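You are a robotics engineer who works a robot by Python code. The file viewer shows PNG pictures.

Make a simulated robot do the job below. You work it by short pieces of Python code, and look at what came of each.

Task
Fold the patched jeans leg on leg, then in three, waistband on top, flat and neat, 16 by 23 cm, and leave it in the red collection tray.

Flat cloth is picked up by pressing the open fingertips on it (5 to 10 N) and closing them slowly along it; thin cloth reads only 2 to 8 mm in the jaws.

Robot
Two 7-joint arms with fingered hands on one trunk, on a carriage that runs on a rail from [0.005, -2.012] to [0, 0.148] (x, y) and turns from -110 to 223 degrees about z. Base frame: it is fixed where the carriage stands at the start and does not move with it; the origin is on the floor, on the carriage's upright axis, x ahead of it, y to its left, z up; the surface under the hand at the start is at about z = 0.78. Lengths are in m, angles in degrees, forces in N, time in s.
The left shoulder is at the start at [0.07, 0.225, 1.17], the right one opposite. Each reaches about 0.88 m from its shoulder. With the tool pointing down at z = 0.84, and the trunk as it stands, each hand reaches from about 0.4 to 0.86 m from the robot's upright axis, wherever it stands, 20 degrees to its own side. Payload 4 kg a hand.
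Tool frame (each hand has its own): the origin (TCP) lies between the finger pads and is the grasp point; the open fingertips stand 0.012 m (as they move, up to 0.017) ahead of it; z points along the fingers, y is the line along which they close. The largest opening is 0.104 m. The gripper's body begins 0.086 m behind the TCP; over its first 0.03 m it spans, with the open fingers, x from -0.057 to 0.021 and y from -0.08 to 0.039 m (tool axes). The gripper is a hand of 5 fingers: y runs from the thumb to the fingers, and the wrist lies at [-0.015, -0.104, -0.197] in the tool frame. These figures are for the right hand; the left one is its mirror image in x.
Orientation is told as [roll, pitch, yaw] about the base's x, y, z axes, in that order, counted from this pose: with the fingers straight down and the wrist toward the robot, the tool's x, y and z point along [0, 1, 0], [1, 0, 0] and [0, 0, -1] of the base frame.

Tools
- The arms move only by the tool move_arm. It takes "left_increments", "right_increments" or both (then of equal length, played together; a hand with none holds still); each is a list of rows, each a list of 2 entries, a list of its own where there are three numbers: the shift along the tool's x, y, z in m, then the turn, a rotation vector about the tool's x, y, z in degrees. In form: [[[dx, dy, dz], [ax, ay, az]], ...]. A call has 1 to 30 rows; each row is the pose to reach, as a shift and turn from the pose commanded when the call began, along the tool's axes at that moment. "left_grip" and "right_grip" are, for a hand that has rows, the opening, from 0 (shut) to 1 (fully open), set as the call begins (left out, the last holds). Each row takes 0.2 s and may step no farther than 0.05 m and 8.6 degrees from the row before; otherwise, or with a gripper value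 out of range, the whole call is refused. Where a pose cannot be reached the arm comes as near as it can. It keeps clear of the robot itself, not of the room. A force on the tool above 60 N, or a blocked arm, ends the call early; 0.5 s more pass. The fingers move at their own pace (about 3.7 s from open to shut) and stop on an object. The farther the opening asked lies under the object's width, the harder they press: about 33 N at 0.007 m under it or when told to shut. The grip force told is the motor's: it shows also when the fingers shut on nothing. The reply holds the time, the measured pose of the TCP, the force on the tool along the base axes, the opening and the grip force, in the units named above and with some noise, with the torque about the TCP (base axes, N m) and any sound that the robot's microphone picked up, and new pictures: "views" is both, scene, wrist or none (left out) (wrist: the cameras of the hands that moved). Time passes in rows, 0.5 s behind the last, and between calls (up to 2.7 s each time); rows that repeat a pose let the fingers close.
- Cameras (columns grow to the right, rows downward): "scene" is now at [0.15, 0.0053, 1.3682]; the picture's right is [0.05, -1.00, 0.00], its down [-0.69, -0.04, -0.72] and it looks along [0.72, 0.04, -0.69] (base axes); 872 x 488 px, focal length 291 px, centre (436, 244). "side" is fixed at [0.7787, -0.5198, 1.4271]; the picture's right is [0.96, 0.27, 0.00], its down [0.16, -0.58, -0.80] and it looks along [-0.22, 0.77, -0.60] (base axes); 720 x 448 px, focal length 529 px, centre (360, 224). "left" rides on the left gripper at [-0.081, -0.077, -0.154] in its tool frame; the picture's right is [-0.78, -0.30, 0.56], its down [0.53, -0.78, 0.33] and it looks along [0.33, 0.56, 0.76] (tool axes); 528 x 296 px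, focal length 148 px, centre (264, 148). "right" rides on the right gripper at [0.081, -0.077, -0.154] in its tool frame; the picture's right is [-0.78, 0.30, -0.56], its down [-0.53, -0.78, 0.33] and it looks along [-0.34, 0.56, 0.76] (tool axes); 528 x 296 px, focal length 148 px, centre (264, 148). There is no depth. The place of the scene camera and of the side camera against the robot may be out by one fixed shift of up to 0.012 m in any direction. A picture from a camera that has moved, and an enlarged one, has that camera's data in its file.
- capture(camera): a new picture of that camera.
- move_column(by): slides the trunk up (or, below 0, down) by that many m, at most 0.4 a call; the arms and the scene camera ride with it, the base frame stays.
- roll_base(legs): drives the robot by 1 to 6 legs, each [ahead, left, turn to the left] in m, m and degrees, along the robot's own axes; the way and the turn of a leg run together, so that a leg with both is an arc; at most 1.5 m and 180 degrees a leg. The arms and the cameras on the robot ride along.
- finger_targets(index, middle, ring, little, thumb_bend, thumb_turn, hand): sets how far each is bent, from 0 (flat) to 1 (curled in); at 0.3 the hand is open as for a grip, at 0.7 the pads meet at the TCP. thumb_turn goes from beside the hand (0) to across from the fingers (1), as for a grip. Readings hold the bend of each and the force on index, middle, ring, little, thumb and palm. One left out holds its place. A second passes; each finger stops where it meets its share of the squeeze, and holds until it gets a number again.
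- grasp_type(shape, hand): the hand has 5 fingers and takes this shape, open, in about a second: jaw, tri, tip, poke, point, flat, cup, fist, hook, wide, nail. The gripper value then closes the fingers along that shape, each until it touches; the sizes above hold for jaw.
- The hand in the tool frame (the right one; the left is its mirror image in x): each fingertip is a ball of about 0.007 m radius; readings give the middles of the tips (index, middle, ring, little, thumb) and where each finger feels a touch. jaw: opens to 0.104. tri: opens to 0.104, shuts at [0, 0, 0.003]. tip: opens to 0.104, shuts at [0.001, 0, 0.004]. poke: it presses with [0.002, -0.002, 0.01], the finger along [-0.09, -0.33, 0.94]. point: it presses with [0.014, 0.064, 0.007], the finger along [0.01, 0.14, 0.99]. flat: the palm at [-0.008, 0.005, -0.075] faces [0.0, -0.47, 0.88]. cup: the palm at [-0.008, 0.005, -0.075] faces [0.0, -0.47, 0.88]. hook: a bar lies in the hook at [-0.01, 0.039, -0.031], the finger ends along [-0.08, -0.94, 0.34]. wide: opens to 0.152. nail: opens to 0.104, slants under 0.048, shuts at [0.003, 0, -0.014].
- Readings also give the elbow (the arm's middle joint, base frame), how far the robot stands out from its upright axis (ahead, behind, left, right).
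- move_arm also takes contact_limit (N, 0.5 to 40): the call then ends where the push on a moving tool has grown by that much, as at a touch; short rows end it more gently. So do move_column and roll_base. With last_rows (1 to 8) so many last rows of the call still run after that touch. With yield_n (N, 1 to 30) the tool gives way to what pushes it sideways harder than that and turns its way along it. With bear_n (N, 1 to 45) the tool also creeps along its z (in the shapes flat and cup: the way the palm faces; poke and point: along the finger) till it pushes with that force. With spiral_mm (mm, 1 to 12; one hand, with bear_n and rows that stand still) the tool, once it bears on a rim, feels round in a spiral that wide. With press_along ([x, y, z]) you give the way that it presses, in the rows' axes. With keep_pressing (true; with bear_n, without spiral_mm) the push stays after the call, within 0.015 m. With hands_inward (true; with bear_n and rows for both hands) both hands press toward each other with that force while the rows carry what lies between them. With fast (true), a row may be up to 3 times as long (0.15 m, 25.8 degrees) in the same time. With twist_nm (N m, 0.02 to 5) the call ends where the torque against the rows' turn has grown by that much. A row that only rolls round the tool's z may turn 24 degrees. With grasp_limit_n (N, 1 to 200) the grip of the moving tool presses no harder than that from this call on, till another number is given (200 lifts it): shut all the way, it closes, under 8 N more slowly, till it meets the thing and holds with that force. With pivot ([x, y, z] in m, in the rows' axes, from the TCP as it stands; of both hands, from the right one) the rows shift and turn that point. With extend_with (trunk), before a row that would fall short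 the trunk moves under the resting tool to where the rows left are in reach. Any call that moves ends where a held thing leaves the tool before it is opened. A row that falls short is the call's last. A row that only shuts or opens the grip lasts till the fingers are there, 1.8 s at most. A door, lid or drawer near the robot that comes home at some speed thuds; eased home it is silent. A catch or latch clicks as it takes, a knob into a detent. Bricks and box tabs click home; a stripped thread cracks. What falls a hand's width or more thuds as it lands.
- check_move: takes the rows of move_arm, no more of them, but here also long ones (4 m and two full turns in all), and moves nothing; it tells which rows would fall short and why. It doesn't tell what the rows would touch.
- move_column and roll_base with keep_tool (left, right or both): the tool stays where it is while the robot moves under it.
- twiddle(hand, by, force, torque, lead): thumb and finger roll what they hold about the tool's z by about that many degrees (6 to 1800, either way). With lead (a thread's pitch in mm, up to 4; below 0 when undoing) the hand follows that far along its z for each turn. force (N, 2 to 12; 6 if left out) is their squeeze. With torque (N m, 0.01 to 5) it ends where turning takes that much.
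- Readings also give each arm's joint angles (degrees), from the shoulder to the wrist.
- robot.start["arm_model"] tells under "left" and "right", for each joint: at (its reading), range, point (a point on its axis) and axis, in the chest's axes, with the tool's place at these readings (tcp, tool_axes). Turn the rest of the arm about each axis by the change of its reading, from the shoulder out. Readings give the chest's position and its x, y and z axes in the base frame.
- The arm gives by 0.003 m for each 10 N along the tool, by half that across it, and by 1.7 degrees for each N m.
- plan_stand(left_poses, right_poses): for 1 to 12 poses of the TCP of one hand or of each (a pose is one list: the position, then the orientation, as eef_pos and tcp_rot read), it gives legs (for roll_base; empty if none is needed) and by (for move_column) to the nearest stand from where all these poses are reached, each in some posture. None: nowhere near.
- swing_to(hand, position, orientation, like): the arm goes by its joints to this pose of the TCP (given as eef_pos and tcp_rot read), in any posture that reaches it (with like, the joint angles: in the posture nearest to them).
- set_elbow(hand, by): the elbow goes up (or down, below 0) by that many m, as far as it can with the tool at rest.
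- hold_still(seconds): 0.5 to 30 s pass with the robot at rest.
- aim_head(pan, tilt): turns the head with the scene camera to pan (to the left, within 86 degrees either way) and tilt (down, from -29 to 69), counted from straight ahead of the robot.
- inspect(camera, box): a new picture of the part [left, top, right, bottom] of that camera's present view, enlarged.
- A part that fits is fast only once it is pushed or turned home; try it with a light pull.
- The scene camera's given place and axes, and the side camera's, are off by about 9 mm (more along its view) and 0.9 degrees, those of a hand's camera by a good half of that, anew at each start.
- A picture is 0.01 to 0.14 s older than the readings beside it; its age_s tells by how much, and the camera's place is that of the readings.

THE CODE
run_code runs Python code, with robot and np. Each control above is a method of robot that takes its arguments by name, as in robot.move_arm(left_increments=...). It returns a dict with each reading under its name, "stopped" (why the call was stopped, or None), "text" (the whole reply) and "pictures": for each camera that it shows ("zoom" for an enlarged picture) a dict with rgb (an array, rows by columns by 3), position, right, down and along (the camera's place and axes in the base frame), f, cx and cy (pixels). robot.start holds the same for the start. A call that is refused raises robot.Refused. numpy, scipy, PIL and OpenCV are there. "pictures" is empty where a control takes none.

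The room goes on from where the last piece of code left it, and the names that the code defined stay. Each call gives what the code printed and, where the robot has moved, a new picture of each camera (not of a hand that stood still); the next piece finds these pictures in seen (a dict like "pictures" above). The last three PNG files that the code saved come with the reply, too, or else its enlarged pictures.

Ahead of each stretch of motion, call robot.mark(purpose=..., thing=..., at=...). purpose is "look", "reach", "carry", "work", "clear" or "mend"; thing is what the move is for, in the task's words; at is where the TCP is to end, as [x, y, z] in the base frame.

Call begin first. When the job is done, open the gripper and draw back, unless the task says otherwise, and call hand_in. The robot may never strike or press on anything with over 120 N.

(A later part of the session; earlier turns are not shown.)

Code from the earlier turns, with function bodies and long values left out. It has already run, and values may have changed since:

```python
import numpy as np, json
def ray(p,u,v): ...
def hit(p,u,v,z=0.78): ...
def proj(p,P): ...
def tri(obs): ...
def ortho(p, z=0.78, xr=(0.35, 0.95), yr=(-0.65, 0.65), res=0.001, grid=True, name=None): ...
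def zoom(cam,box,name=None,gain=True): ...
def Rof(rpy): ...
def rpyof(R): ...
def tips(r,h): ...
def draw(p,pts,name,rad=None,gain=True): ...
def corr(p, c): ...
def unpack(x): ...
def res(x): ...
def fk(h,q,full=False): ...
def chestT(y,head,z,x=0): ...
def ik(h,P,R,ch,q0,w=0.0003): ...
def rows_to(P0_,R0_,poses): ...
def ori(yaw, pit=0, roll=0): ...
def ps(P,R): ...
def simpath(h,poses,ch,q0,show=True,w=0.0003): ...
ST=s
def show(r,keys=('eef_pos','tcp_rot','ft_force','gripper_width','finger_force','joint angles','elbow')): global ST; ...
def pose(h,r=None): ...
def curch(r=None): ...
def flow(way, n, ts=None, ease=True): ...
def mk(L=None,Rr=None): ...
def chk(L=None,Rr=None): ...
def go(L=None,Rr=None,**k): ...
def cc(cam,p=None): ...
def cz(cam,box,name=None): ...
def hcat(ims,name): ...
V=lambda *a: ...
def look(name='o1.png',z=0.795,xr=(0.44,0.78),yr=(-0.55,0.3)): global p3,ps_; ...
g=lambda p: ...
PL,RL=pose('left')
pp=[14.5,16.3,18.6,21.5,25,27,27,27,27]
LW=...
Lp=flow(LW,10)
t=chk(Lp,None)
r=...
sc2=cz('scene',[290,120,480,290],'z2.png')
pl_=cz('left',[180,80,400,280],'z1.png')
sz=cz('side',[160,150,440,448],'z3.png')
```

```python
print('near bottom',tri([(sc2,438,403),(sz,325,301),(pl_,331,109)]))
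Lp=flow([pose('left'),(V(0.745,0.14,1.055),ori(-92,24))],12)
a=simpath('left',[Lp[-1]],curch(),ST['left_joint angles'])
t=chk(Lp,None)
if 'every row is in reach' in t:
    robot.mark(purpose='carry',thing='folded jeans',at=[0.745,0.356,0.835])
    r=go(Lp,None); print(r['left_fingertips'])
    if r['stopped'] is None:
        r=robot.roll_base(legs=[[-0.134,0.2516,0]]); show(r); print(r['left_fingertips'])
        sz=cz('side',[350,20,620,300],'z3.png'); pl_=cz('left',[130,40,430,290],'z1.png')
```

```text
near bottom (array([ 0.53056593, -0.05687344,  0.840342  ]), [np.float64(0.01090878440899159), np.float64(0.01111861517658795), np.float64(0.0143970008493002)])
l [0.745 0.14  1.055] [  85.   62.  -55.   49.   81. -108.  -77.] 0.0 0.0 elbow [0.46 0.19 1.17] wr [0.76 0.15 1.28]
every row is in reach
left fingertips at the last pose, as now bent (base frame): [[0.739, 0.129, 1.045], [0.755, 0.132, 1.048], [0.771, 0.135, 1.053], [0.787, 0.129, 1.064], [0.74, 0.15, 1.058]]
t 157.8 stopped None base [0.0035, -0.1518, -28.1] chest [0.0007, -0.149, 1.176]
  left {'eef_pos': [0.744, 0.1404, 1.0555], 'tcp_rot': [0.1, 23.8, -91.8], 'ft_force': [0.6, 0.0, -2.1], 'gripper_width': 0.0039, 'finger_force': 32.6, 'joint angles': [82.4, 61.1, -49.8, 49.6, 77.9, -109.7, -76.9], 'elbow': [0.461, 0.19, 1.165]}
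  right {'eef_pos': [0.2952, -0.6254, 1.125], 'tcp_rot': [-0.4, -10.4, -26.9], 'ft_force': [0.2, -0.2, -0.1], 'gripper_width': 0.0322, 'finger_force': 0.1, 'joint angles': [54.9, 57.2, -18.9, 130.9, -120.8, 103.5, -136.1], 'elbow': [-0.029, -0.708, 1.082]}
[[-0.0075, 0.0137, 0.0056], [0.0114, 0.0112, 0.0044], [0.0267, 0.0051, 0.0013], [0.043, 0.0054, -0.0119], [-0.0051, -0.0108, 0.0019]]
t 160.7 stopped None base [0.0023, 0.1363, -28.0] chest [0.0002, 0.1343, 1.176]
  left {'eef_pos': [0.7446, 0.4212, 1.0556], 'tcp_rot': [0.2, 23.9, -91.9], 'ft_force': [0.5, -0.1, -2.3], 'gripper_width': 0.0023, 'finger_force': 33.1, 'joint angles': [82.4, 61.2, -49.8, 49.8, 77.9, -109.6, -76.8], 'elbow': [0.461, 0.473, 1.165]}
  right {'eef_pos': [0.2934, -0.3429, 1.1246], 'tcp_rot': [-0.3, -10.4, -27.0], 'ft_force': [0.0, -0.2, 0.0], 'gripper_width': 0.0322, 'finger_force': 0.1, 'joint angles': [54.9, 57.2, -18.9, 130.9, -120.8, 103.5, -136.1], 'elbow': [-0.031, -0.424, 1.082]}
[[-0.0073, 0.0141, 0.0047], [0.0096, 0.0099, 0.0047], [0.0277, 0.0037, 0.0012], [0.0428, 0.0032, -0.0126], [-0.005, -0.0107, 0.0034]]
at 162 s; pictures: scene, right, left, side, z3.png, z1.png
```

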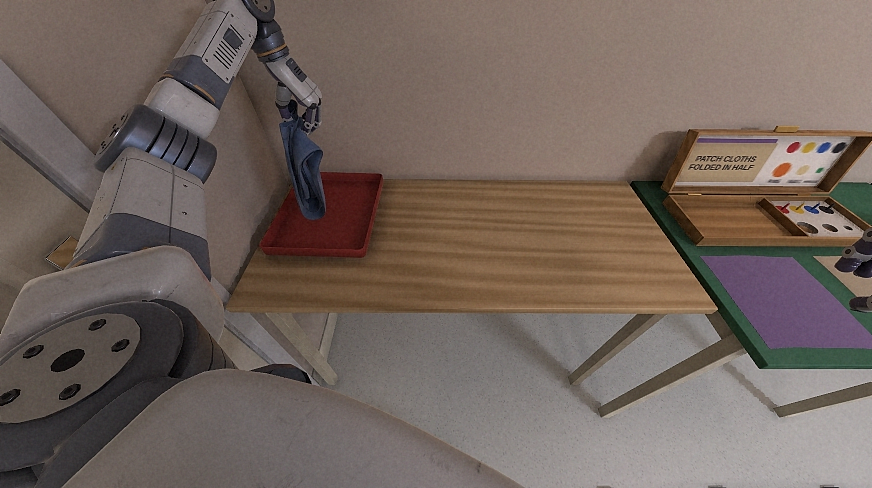

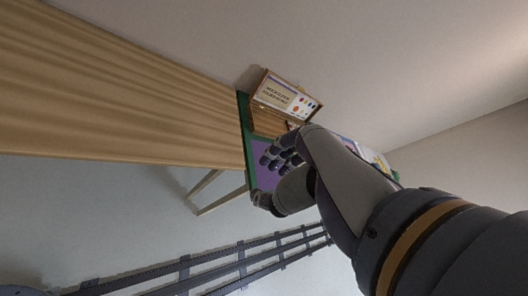

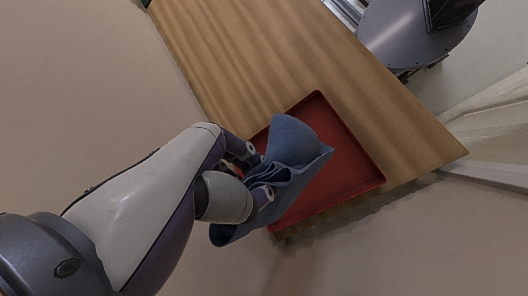

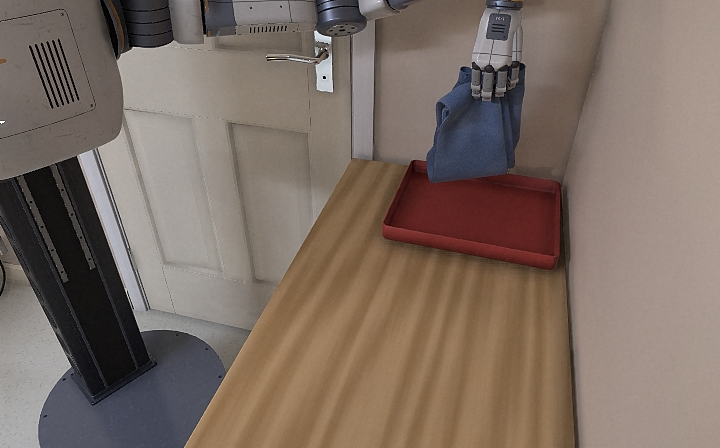

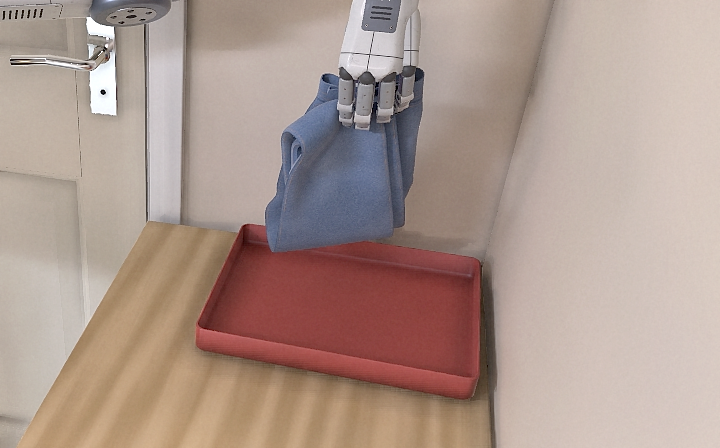

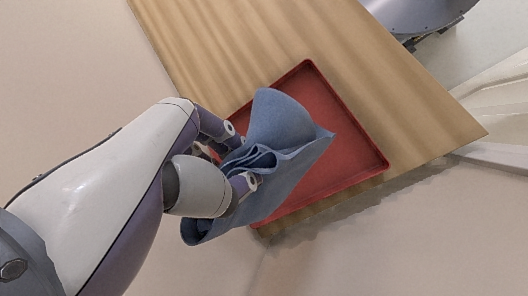

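```python
sc2=cz('scene',[240,90,400,265],'z2.png'); sz=cz('side',[400,50,580,280],'z3.png'); pl_=cz('left',[190,80,400,260],'z1.png')
kw=dict(xr=(0.56,0.98),yr=(0.24,0.60),res=0.0008)
hcat([ortho(sc2,z=0.814,**kw),ortho(cz('side',[370,140,580,290]),z=0.814,**kw),ortho(pl_,z=0.814,**kw)],'o1.png')
```

```text
at 164 s; pictures: z3.png, z1.png, o1.png
```

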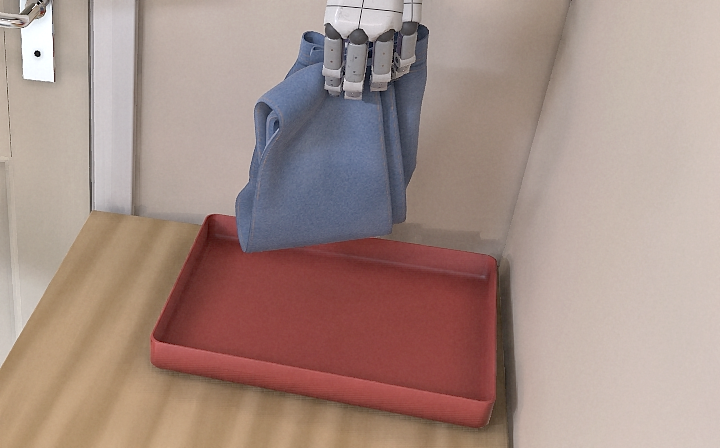

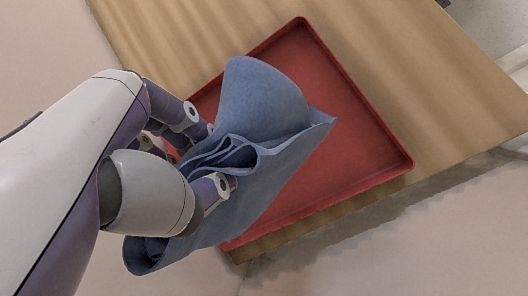

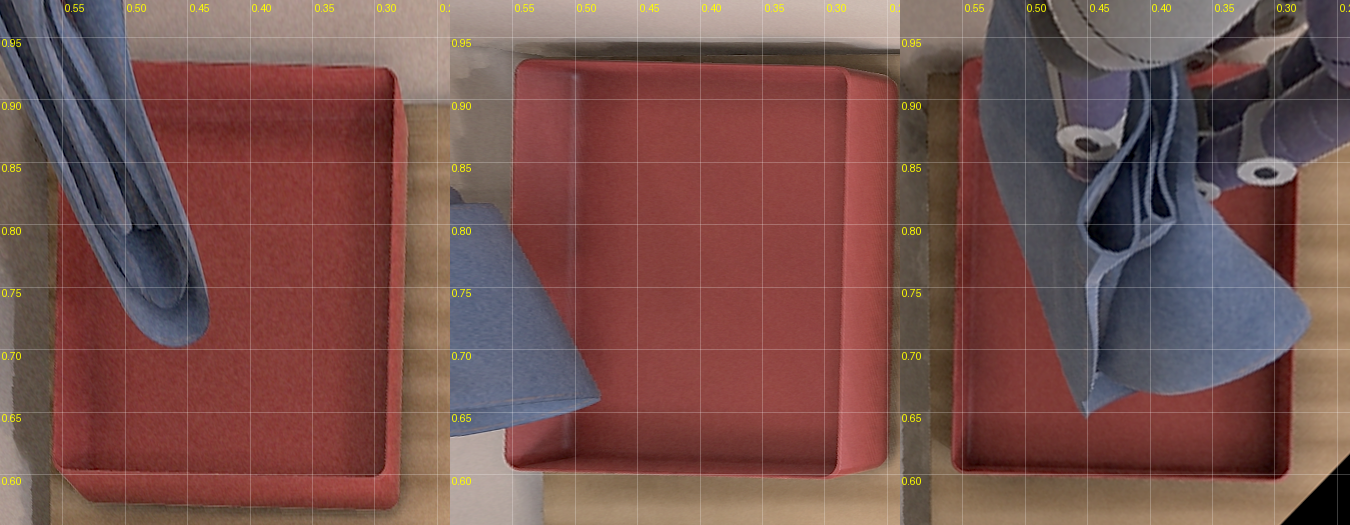

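View /workdir/runs/start0/z2.png

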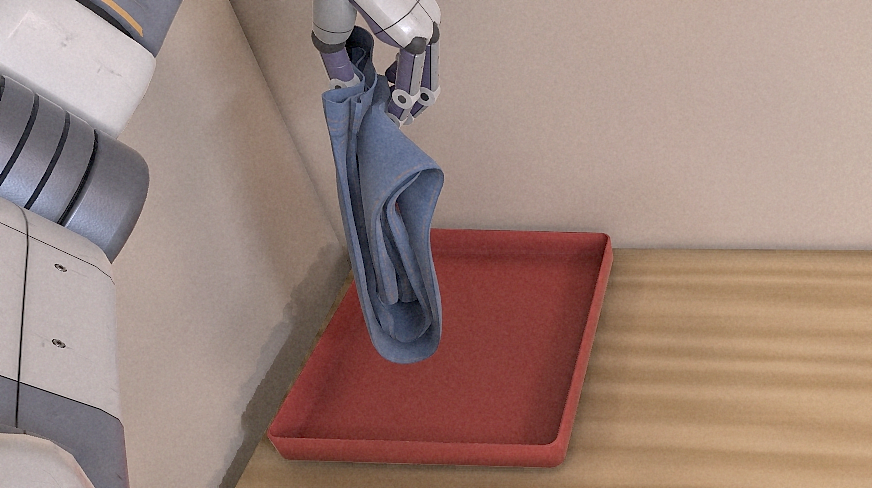

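```python
Xn,e=tri([(sc2,412,360),(sz,245,249),(pl_,334,121)]); print(Xn.round(3),np.round(e,3))
Xn2,e=tri([(sc2,412,360),(sz,245,249)]); print(Xn2.round(3),np.round(e,3))
for z in (0.84,0.85,0.86,0.87):
    Xf=hit(sz,393,231,z); print(z,Xf.round(3),'scene',proj(sc2,Xf).round(),'left',proj(pl_,Xf).round(),'ang',np.degrees(np.arctan2(*(Xf-Xn2)[1::-1])).round(),np.linalg.norm(Xf-Xn2).round(3))
print(tri([(sc2,442,175),(sz,257,103),(pl_,236,57)]))
```

```text
[0.663 0.441 0.847] [0.012 0.005 0.015]
[0.668 0.43  0.851] [0.002 0.002]
0.84 [0.817 0.526 0.84 ] scene [365. 270.] left [266. 220.] ang 33.0 0.178
0.85 [0.817 0.509 0.85 ] scene [378. 263.] left [259. 211.] ang 28.0 0.168
0.86 [0.816 0.491 0.86 ] scene [392. 256.] left [251. 203.] ang 23.0 0.16
0.87 [0.815 0.473 0.87 ] scene [406. 249.] left [243. 194.] ang 17.0 0.155
(array([0.68023405, 0.35774583, 1.04138265]), [np.float64(0.005676405294113991), np.float64(0.007351418103977774), np.float64(0.0072418275681724225)])
at 164 s; pictures: none, as the robot has not moved
```

```python
LW=[pose('left'),(V(0.735,0.468,1.04),ori(-110,27)),(V(0.731,0.483,1.005),ori(-116,29)),(V(0.731,0.478,0.982),ori(-116,30)),(V(0.736,0.440,0.948),ori(-108,33))]
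Lp=flow(LW,15,ts=[0,.3,.55,.72,1])
rest=[(V(0.74,0.398,0.912),ori(-100,37)),(V(0.743,0.37,0.875),ori(-95,41)),(V(0.745,0.358,0.838),ori(-94,45))]
a=simpath('left',LW[1:]+rest,curch(),ST['left_joint angles'])
t=chk(Lp+rest,None)
if 'every row is in reach' in t:
    robot.mark(purpose='carry',thing='folded jeans',at=[0.745,0.358,0.838])
    r=go(Lp,None); print(r['left_fingertips'])
    sc2=cz('scene',[240,130,400,275],'z2.png'); sz=cz('side',[380,90,590,280],'z3.png'); pl_=cz('left',[170,60,430,290],'z1.png')
```

```text
l [0.735 0.468 1.04 ] [  80.   66.  -52.   51.   78. -111.  -98.] 0.0 0.0 elbow [0.45 0.49 1.16] wr [0.75 0.47 1.26]
l [0.731 0.483 1.005] [  74.   69.  -53.   56.   80. -107. -103.] 0.0 0.0 elbow [0.43 0.51 1.15] wr [0.74 0.47 1.23]
l [0.731 0.478 0.982] [  71.   70.  -53.   58.   81. -104. -102.] 0.0 0.0 elbow [0.43 0.51 1.14] wr [0.74 0.46 1.21]
l [0.736 0.44  0.948] [ 67.  67. -54.  61.  79. -98. -88.] 0.0 0.0 elbow [0.44 0.5  1.13] wr [0.74 0.42 1.17]
l [0.74  0.398 0.912] [ 65.  61. -56.  62.  74. -95. -75.] 0.0 0.0 elbow [0.45 0.48 1.11] wr [0.75 0.36 1.13]
l [0.743 0.37  0.875] [ 64.  56. -59.  60.  70. -92. -67.] 0.0 0.0 elbow [0.46 0.45 1.1 ] wr [0.75 0.32 1.09]
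l [0.745 0.358 0.838] [ 62.  52. -62.  56.  66. -89. -65.] 0.0 0.0 elbow [0.47 0.43 1.08] wr [0.76 0.29 1.05]
every row is in reach
left fingertips at the last pose, as now bent (base frame): [[0.737, 0.352, 0.825], [0.754, 0.354, 0.827], [0.772, 0.354, 0.835], [0.787, 0.345, 0.844], [0.74, 0.369, 0.844]]
t 167.3 stopped None base [0.0023, 0.1364, -28.0] chest [0.0004, 0.1349, 1.176]
  left {'eef_pos': [0.7358, 0.4399, 0.9476], 'tcp_rot': [-0.2, 32.8, -108.2], 'ft_force': [0.4, 0.4, -1.5], 'gripper_width': 0.0, 'finger_force': 32.8, 'joint angles': [66.1, 66.1, -52.2, 61.3, 78.2, -99.1, -88.6], 'elbow': [0.438, 0.501, 1.126]}
  right {'eef_pos': [0.2935, -0.3424, 1.1248], 'tcp_rot': [-0.4, -10.4, -27.0], 'ft_force': [0.7, -0.1, 0.3], 'gripper_width': 0.0322, 'finger_force': 0.0, 'joint angles': [54.9, 57.2, -18.9, 130.9, -120.8, 103.5, -136.1], 'elbow': [-0.031, -0.424, 1.082]}
[[-0.0054, 0.0135, 0.0065], [0.0146, 0.0075, 0.0041], [0.0281, 0.0021, 0.0005], [0.043, 0.002, -0.0122], [-0.005, -0.0107, 0.0034]]
at 168 s; pictures: scene, left, side, z2.png, z3.png, z1.png
```

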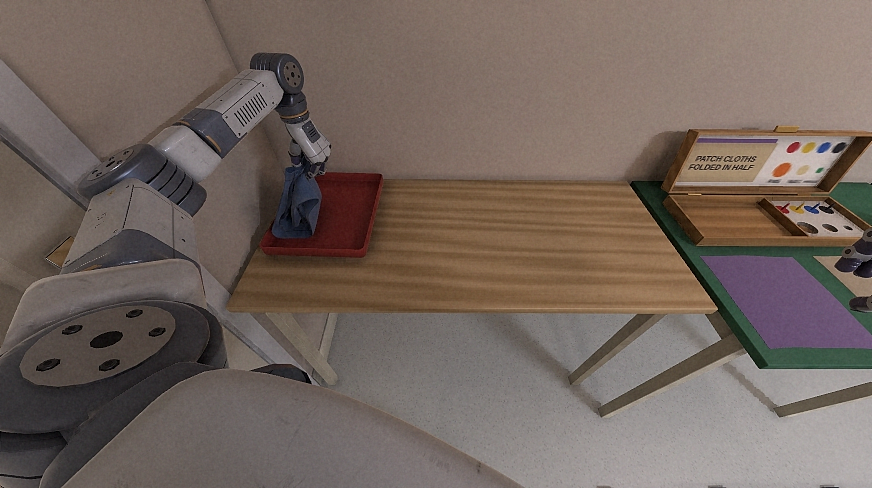

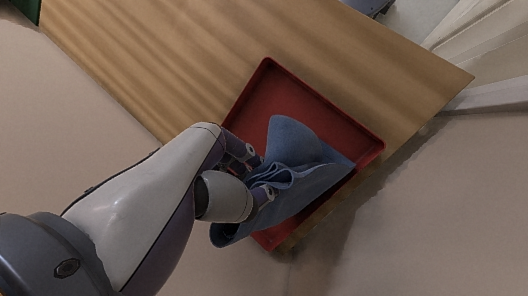

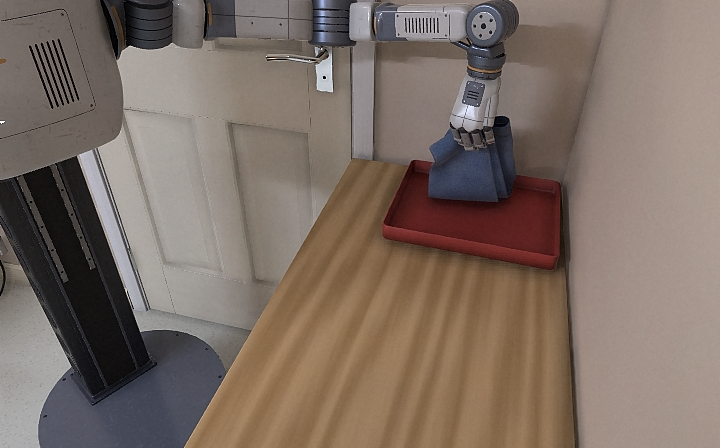

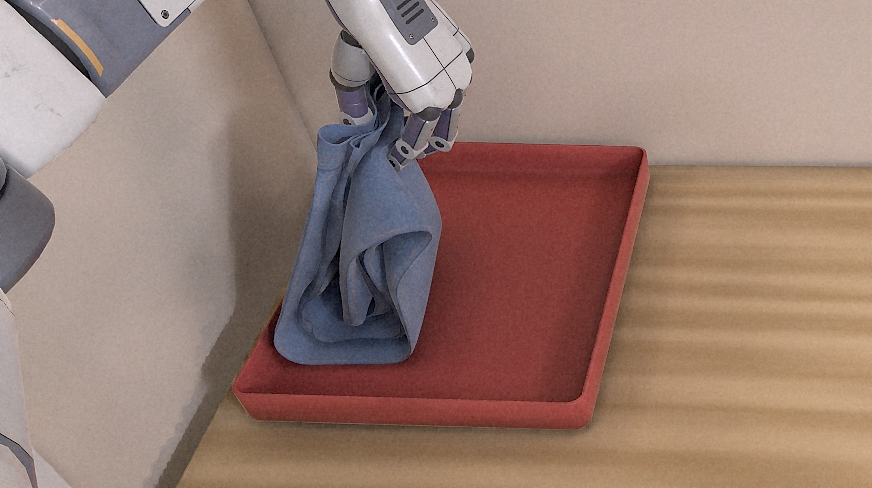

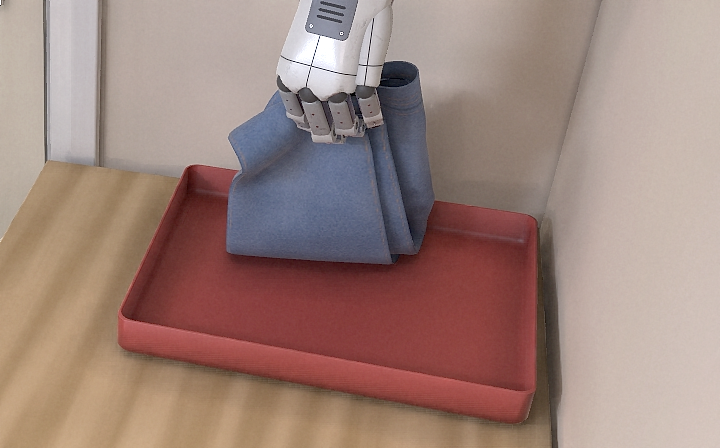

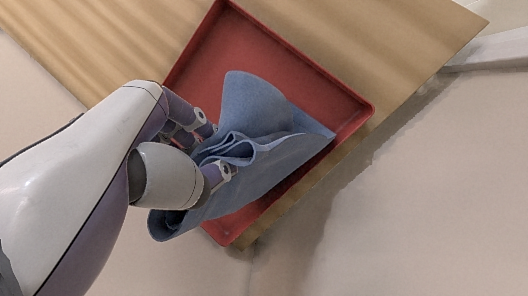

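```python
LW=[pose('left'),(V(0.740,0.398,0.915),ori(-101,37)),(V(0.743,0.370,0.878),ori(-96,41)),(V(0.745,0.358,0.84),ori(-94,45))]
Lp=flow(LW,12,ts=[0,.36,.7,1])
robot.mark(purpose='carry',thing='folded jeans',at=[0.745,0.358,0.84])
r=go(Lp,None); print(r['left_fingertips'])
sc2=cz('scene',[240,140,400,275],'z2.png'); sz=cz('side',[370,120,590,285],'z3.png'); pl_=cz('left',[170,60,430,290],'z1.png')
```

```text
t 170.4 stopped None base [0.0023, 0.1364, -28.0] chest [0.0, 0.1348, 1.1762]
  left {'eef_pos': [0.7453, 0.3583, 0.8407], 'tcp_rot': [0.7, 45.0, -93.6], 'ft_force': [1.0, -0.8, 0.8], 'gripper_width': 0.0, 'finger_force': 32.4, 'joint angles': [62.0, 52.0, -60.6, 57.2, 64.9, -89.4, -64.3], 'elbow': [0.467, 0.432, 1.08]}
  right {'eef_pos': [0.2931, -0.3424, 1.1249], 'tcp_rot': [-0.4, -10.4, -27.0], 'ft_force': [0.5, -0.2, 0.2], 'gripper_width': 0.0322, 'finger_force': 0.1, 'joint angles': [54.8, 57.2, -18.9, 130.9, -120.8, 103.5, -136.1], 'elbow': [-0.032, -0.424, 1.082]}
[[-0.0069, 0.013, 0.0055], [0.0066, 0.0071, 0.0051], [0.0282, 0.0009, 0.0004], [0.043, 0.002, -0.0122], [-0.0091, -0.0119, 0.0033]]
at 172 s; pictures: scene, left, side, z2.png, z3.png, z1.png
```

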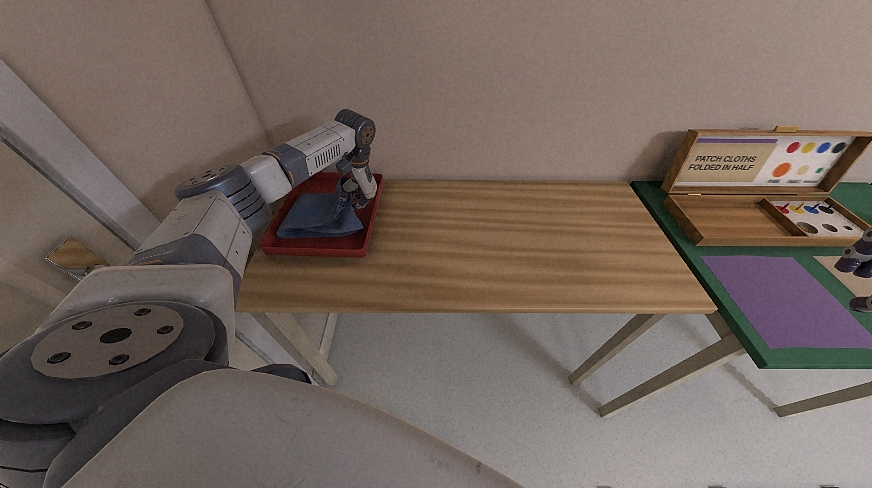

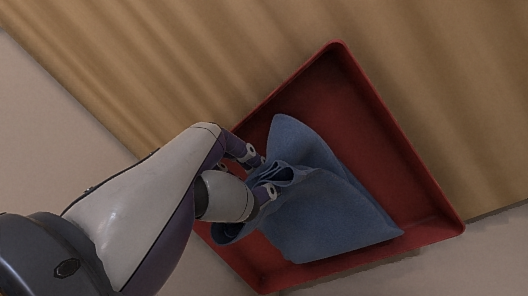

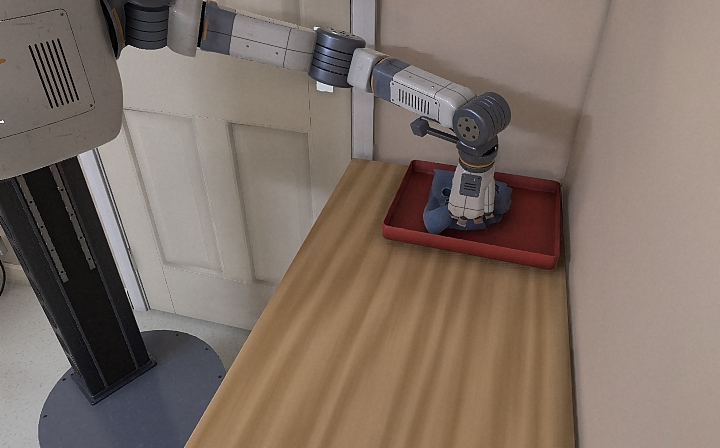

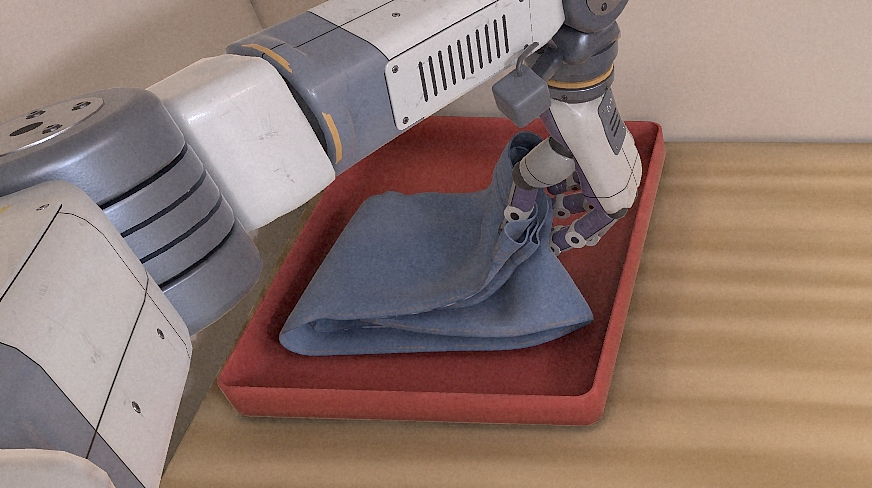

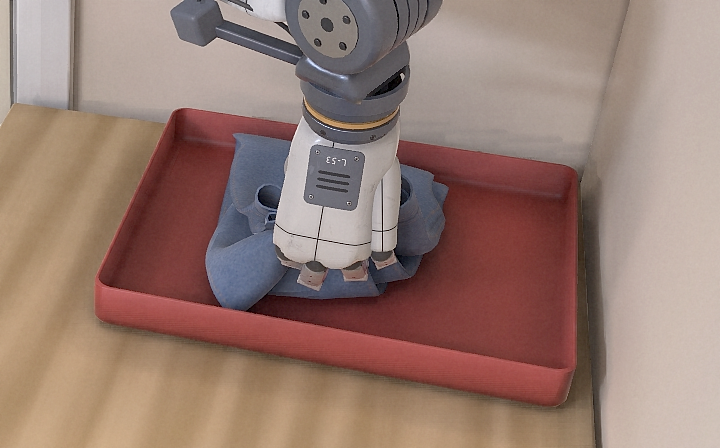

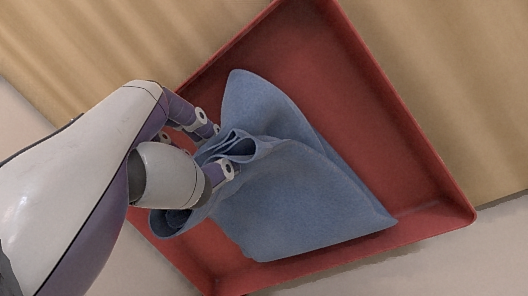

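```python
PL,RL=pose('left')
LW=[(PL,RL),(V(0.745,0.356,0.841),ori(-94,45)),(V(0.745,0.350,0.845),ori(-94,44)),(V(0.746,0.325,0.849),ori(-94,31)),(V(0.748,0.295,0.845),ori(-93,12)),(V(0.748,0.268,0.846),ori(-92,3)),(V(0.742,0.25,0.90),ori(-92,-6))]
Lp=flow(LW,19,ts=[0,0.11,0.24,0.43,0.63,0.78,1],ease=False)
t=chk(Lp,None)
if 'every row is in reach' in t:
    robot.mark(purpose='clear',thing='folded jeans',at=list(Lp[-1][0]))
    r=go(Lp,None,left_grip=0.25)
    sc2=cz('scene',[240,140,400,275],'z2.png'); sz=cz('side',[370,120,590,285],'z3.png'); pl_=cz('left',[200,130,460,296],'z1.png')
```

```text
every row is in reach
left fingertips at the last pose, as now bent (base frame): [[0.735, 0.237, 0.895], [0.748, 0.241, 0.895], [0.771, 0.248, 0.9], [0.786, 0.248, 0.911], [0.734, 0.262, 0.895]]
t 180.7 stopped None base [0.0023, 0.1364, -28.0] chest [-0.0003, 0.135, 1.1768]
  left {'eef_pos': [0.7423, 0.2505, 0.8999], 'tcp_rot': [-0.2, -5.9, -91.9], 'ft_force': [0.2, 0.1, -0.5], 'gripper_width': 0.0228, 'finger_force': 0.1, 'joint angles': [54.0, 54.1, -37.2, 54.2, 102.0, -83.4, -75.0], 'elbow': [0.452, 0.453, 1.067]}
  right {'eef_pos': [0.2928, -0.3423, 1.125], 'tcp_rot': [-0.3, -10.4, -27.0], 'ft_force': [0.4, -0.6, 0.1], 'gripper_width': 0.0322, 'finger_force': 0.0, 'joint angles': [54.7, 57.3, -18.9, 131.0, -120.9, 103.4, -136.1], 'elbow': [-0.032, -0.424, 1.083]}
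at 182 s; pictures: scene, left, side, z2.png, z3.png, z1.png
```

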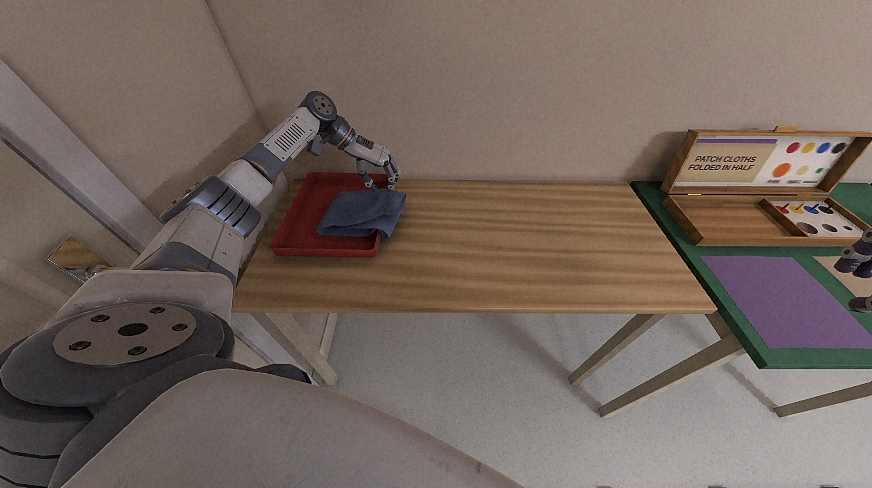

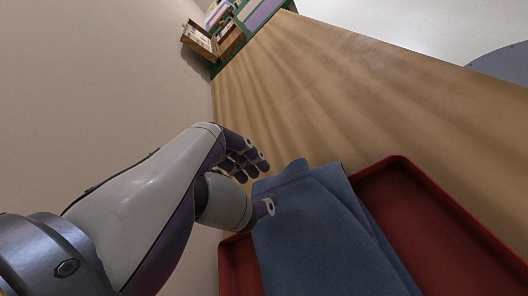

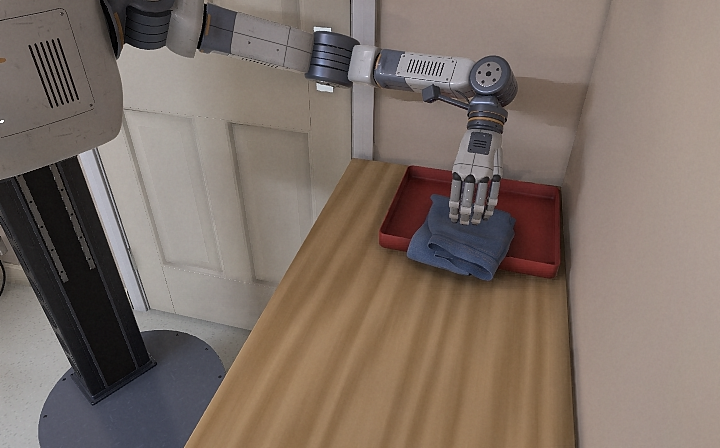

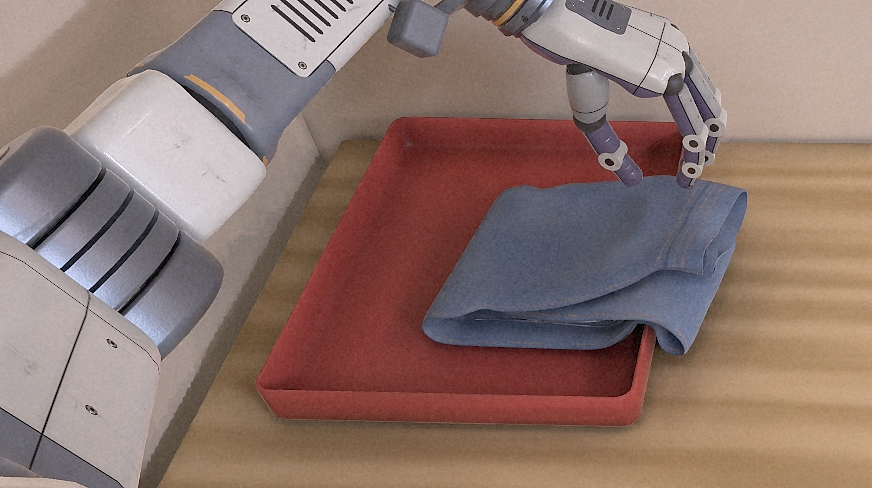

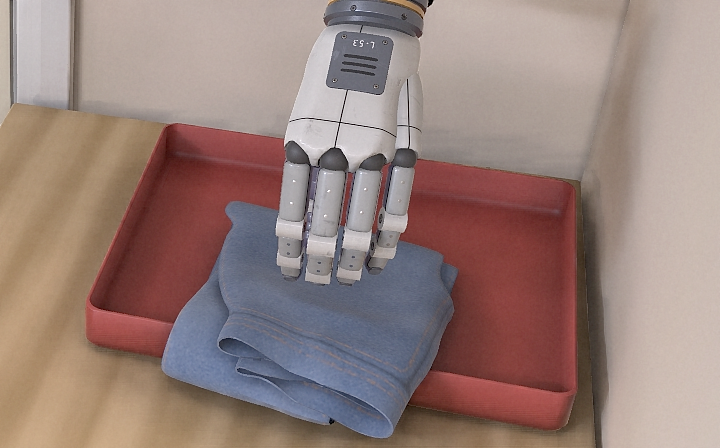

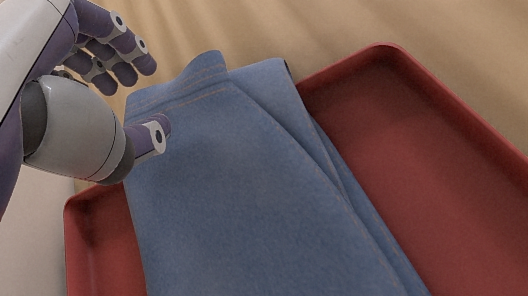

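```python
print(ST['left_eef_pos'],ST['left_gripper_width'])
sc3=cz('scene',[250,150,430,275]); sd3=cz('side',[360,140,590,300])
kw=dict(xr=(0.56,0.98),yr=(0.16,0.60),res=0.0007)
hcat([ortho(sc3,z=0.814,**kw),ortho(sd3,z=0.814,**kw)],'o1.png')
hcat([ortho(sc3,z=0.795,**kw),ortho(sd3,z=0.795,**kw)],'o2.png')
sc2=cz('scene',[305,175,420,250],'z2.png')
```

```text
[0.7423, 0.2505, 0.8999] 0.0228
at 182 s; pictures: o1.png, o2.png, z2.png
```

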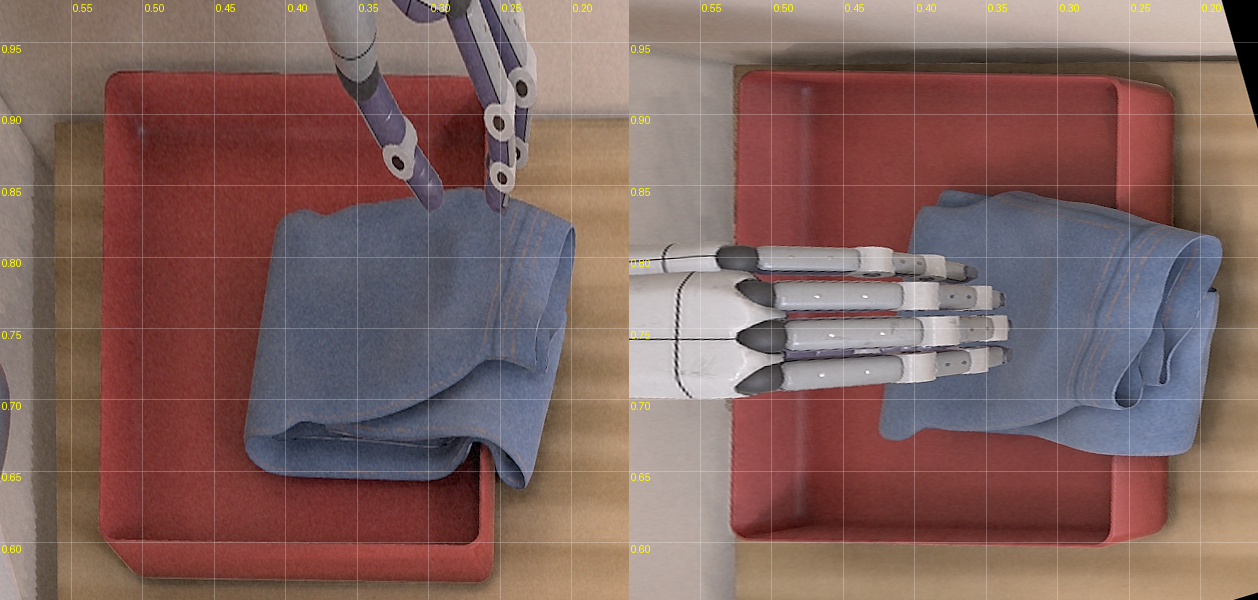

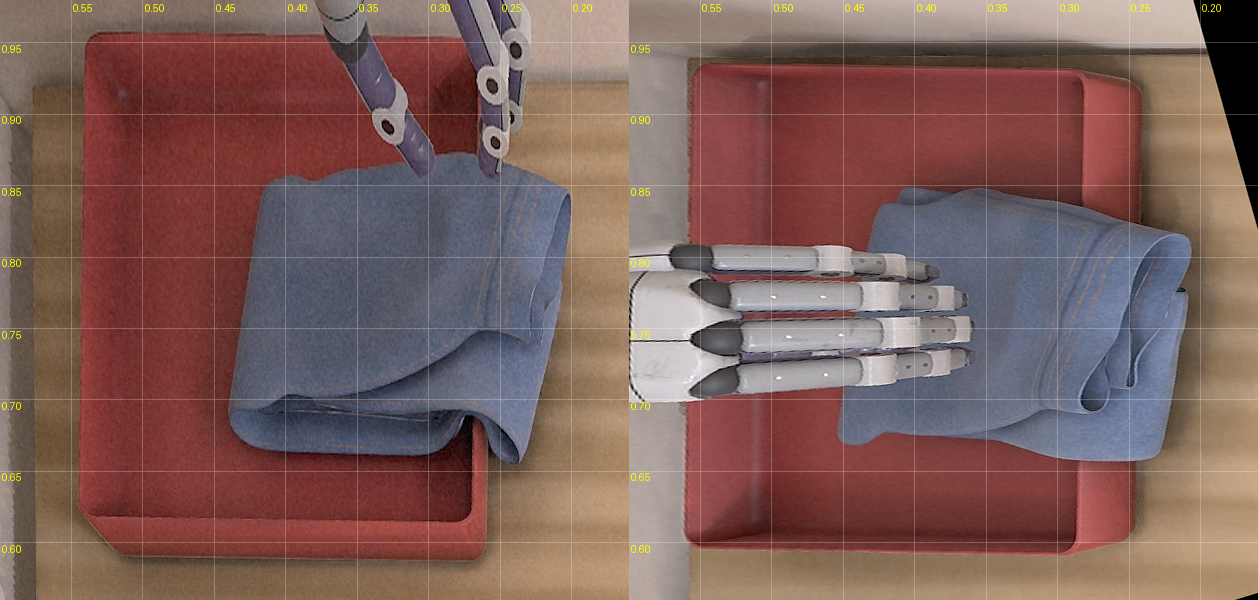

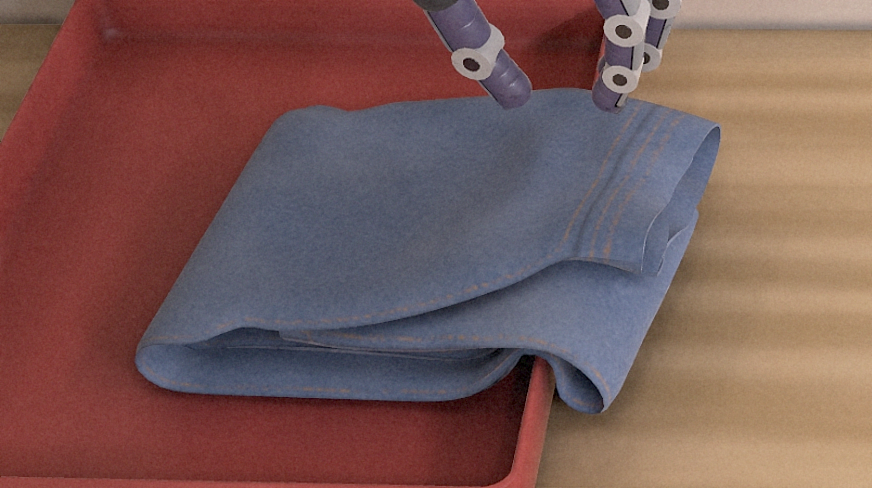

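```python
a=cz('scene',[250,150,430,275],'a.png')
b=cz('side',[360,140,590,300],'b.png')
c=cc('left')
from PIL import Image
Image.fromarray(c['rgb']).resize((1056,592),Image.LANCZOS).save('c.png')
print(pose('left'))
print({k:v for k,v in ST.items() if k not in('text','pictures')})
```

```text
(array([0.7423, 0.2505, 0.8999]), array([[ 0.99943223, -0.03297955, -0.00689682],
       [-0.03351359, -0.99415595, -0.10261966],
       [-0.00347216,  0.10279254, -0.99469676]]))
{'stopped': None, 'time_s': 180.7, 'left_eef_pos': [0.7423, 0.2505, 0.8999], 'left_tcp_rot': [-0.2, -5.9, -91.9], 'left_ft_force': [0.2, 0.1, -0.5], 'left_moment': [-0.05, 0.03, -0.02], 'left_gripper_width': 0.0228, 'left_finger_force': 0.1, 'left_shape': 'jaw', 'left_bend': [0.61, 0.61, 0.62, 0.63, 0.62, 1.0], 'left_finger forces': [0.0, 0.1, 0.0, 0.1, 0.1, 0.0], 'left_fingertips': [[-0.0063, 0.0187, 0.0035], [0.0109, 0.019, 0.003], [0.0284, 0.0172, 0.0009], [0.0437, 0.0184, -0.0118], [0.0001, -0.018, 0.0025]], 'left_joint angles': [54.0, 54.1, -37.2, 54.2, 102.0, -83.4, -75.0], 'left_elbow': [0.452, 0.453, 1.067], 'right_eef_pos': [0.2928, -0.3423, 1.125], 'right_tcp_rot': [-0.3, -10.4, -27.0], 'right_ft_force': [0.4, -0.6, 0.1], 'right_moment': [0.1, 0.05, 0.07], 'right_gripper_width': 0.0322, 'right_finger_force': 0.0, 'right_shape': 'jaw', 'right_bend': [0.58, 0.58, 0.58, 0.58, 0.58, 1.0], 'right_finger forces': [0.0, 0.1, 0.0, 0.1, 0.0, 0.0], 'right_fingertips': [[0.0064, 0.023, 0.0036], [-0.0104, 0.0228, 0.0042], [-0.0276, 0.023, -0.0003], [-0.0416, 0.0249, -0.012], [-0.0002, -0.0244, 0.0037]], 'right_joint angles': [54.7, 57.3, -18.9, 131.0, -120.9, 103.4, -136.1], 'right_elbow': [-0.032, -0.424, 1.083], "left joints allow a turn about the tool's z of": [30.0, -230.0], 'trunk travel left (down, up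)': [-0.671, 0.269], 'robot x, y, heading': [0.0023, 0.1364, -28.0], 'stands out': [1.23, 0.23, 0.63, 2.14], 'chest position': [-0.0003, 0.135, 1.1768], 'chest axes': [[0.8818, -0.4717, 0.0002], [0.4717, 0.8818, 0.0001], [-0.0002, 0.0, 1.0]], 'head pan, tilt': [28.0, 48.0]}
at 182 s; pictures: a.png, b.png, c.png
```

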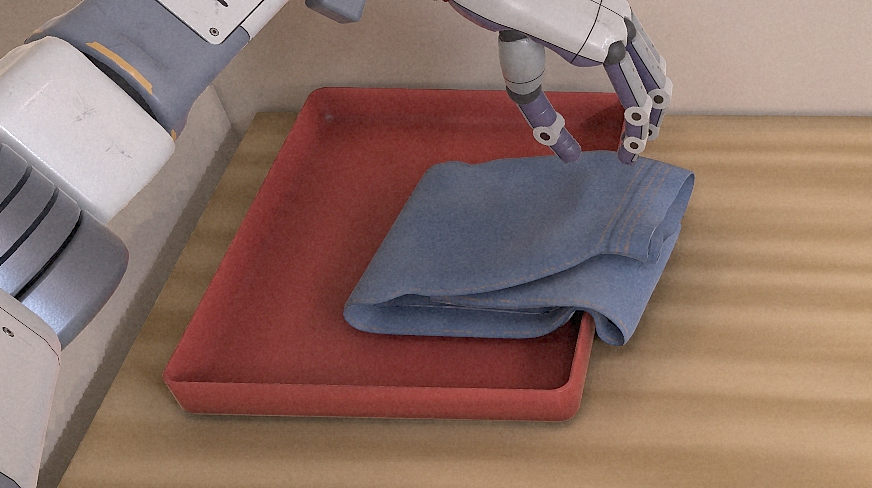

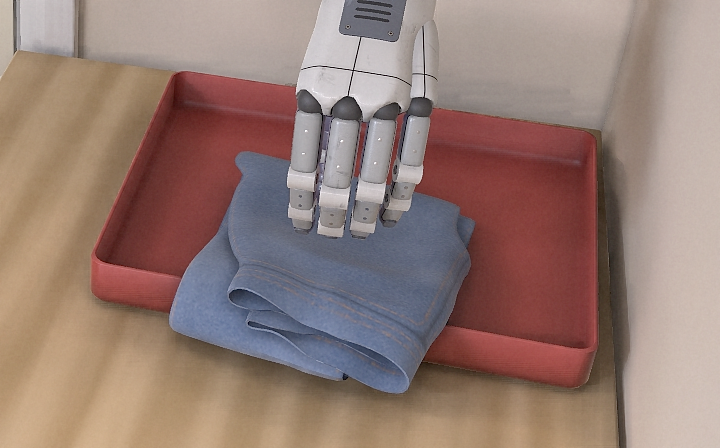

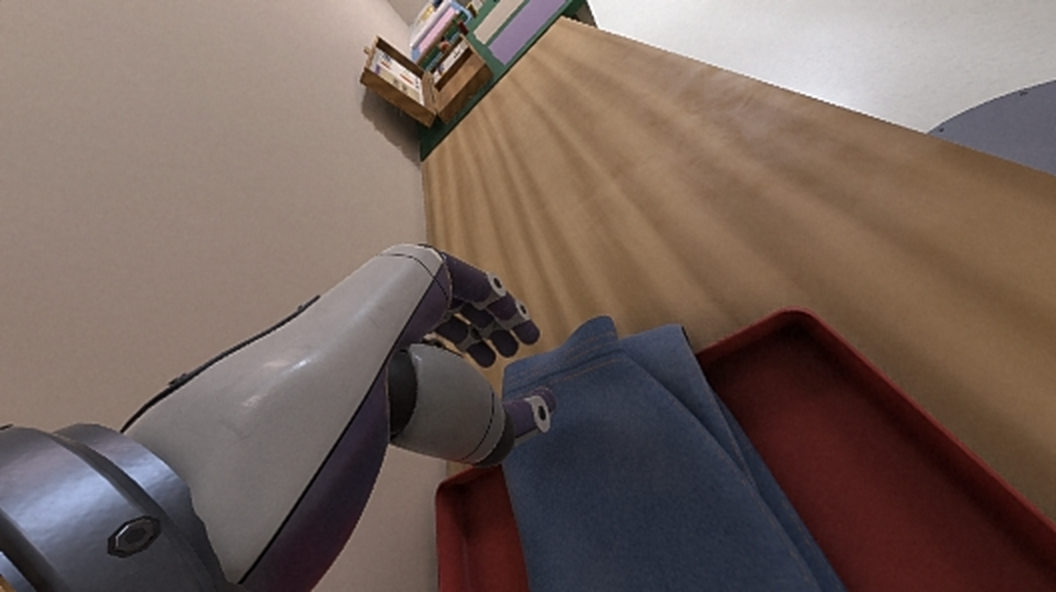

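```python
o1=ortho(a,z=0.79,xr=(0.56,0.98),yr=(0.16,0.60),res=0.0007)
o2=ortho(b,z=0.79,xr=(0.56,0.98),yr=(0.16,0.60),res=0.0007)
hcat([o1,o2],'o.png')
P0,R0_=pose('left')
for yaw in (-60,-40,-20,-5):
    print('yaw',yaw)
    path=flow([(P0,R0_),(V(0.75,0.37,0.87),ori(yaw)),(V(0.75,0.37,0.80),ori(yaw))],8)+flow([(V(0.75,0.37,0.80),ori(yaw)),(V(0.755,0.45,0.80),ori(yaw+8))],3)
    out=simpath('left',path,curch(),ST['left_joint angles'],show=False)
    simpath('left',[path[7],path[-1]],curch(),out[7])
print(robot.start['arm_model']['left'])
```

```text
yaw -60
l [0.75 0.37 0.8 ] [ 34.  64. -35.  58. 103. -58. -59.] 0.0 0.0 elbow [0.4  0.52 1.06] wr [0.71 0.47 1.  ]
l [0.755 0.45  0.8  ] [ 31.  68. -32.  51. 108. -57. -63.] 0.0 0.0 elbow [0.39 0.53 1.07] wr [0.7  0.54 1.  ]
yaw -40
l [0.75 0.37 0.8 ] [ 29.  70. -39.  70.  93. -43. -27.] 0.0 0.0 elbow [0.38 0.54 1.07] wr [0.68 0.45 1.  ]
l [0.755 0.45  0.8  ] [ 24.  74. -36.  64. 101. -40. -31.] 0.0 0.0 elbow [0.37 0.56 1.09] wr [0.67 0.52 1.  ]
yaw -20
l [0.75 0.37 0.8 ] [ 28.  73. -41.  79.  68. -39.  14.] 0.0 0.0 elbow [0.38 0.55 1.08] wr [0.66 0.42 1.  ]
l [0.755 0.45  0.8  ] [ 23.  78. -41.  74.  75. -34.  13.] 0.0 0.0 elbow [0.37 0.57 1.1 ] wr [0.66 0.49 1.  ]
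yaw -5
l [0.75 0.37 0.8 ] [ 27.  71. -40.  83.  51. -46.  40.] 0.0 0.0 elbow [0.38 0.55 1.08] wr [0.65 0.39 1.  ]
l [0.755 0.45  0.8  ] [ 23.  77. -40.  78.  56. -41.  42.] 0.0 0.0 elbow [0.37 0.57 1.1 ] wr [0.65 0.46 1.  ]
{'at': [22.45, 74.5, 3.18, 119.35, 71.14, -87.35, 27.38], 'range': [[-66.0, 170.0], [-23.0, 147.0], [-147.0, 147.0], [2.0, 144.0], [-164.0, 164.0], [-115.0, 115.0], [-172.0, 172.0]], 'point': [[0.07, 0.155, 0.0], [0.07, 0.225, 0.0], [0.0804, 0.3233, -0.0252], [0.1227, 0.5529, -0.0754], [0.2088, 0.5228, -0.0246], [0.369, 0.4229, 0.0835], [0.4021, 0.4229, 0.0395]], 'axis': [[0.0, -1.0, 0.0], [0.9242, 0.0, 0.3819], [-0.1021, -0.9636, 0.247], [0.4188, -0.2668, -0.868], [-0.7365, 0.4593, -0.4966], [-0.3673, -0.888, -0.2766], [-0.6014, 0.0, 0.7989]], 'slides': [False, False, False, False, False, False, False], 'tcp': [0.4734, 0.4079, -0.1138], 'tool_axes': [[-0.0001, 1.0, 0.0], [1.0, 0.0001, -0.0005], [-0.0005, 0.0, -1.0]]}
at 182 s; pictures: o.png
```

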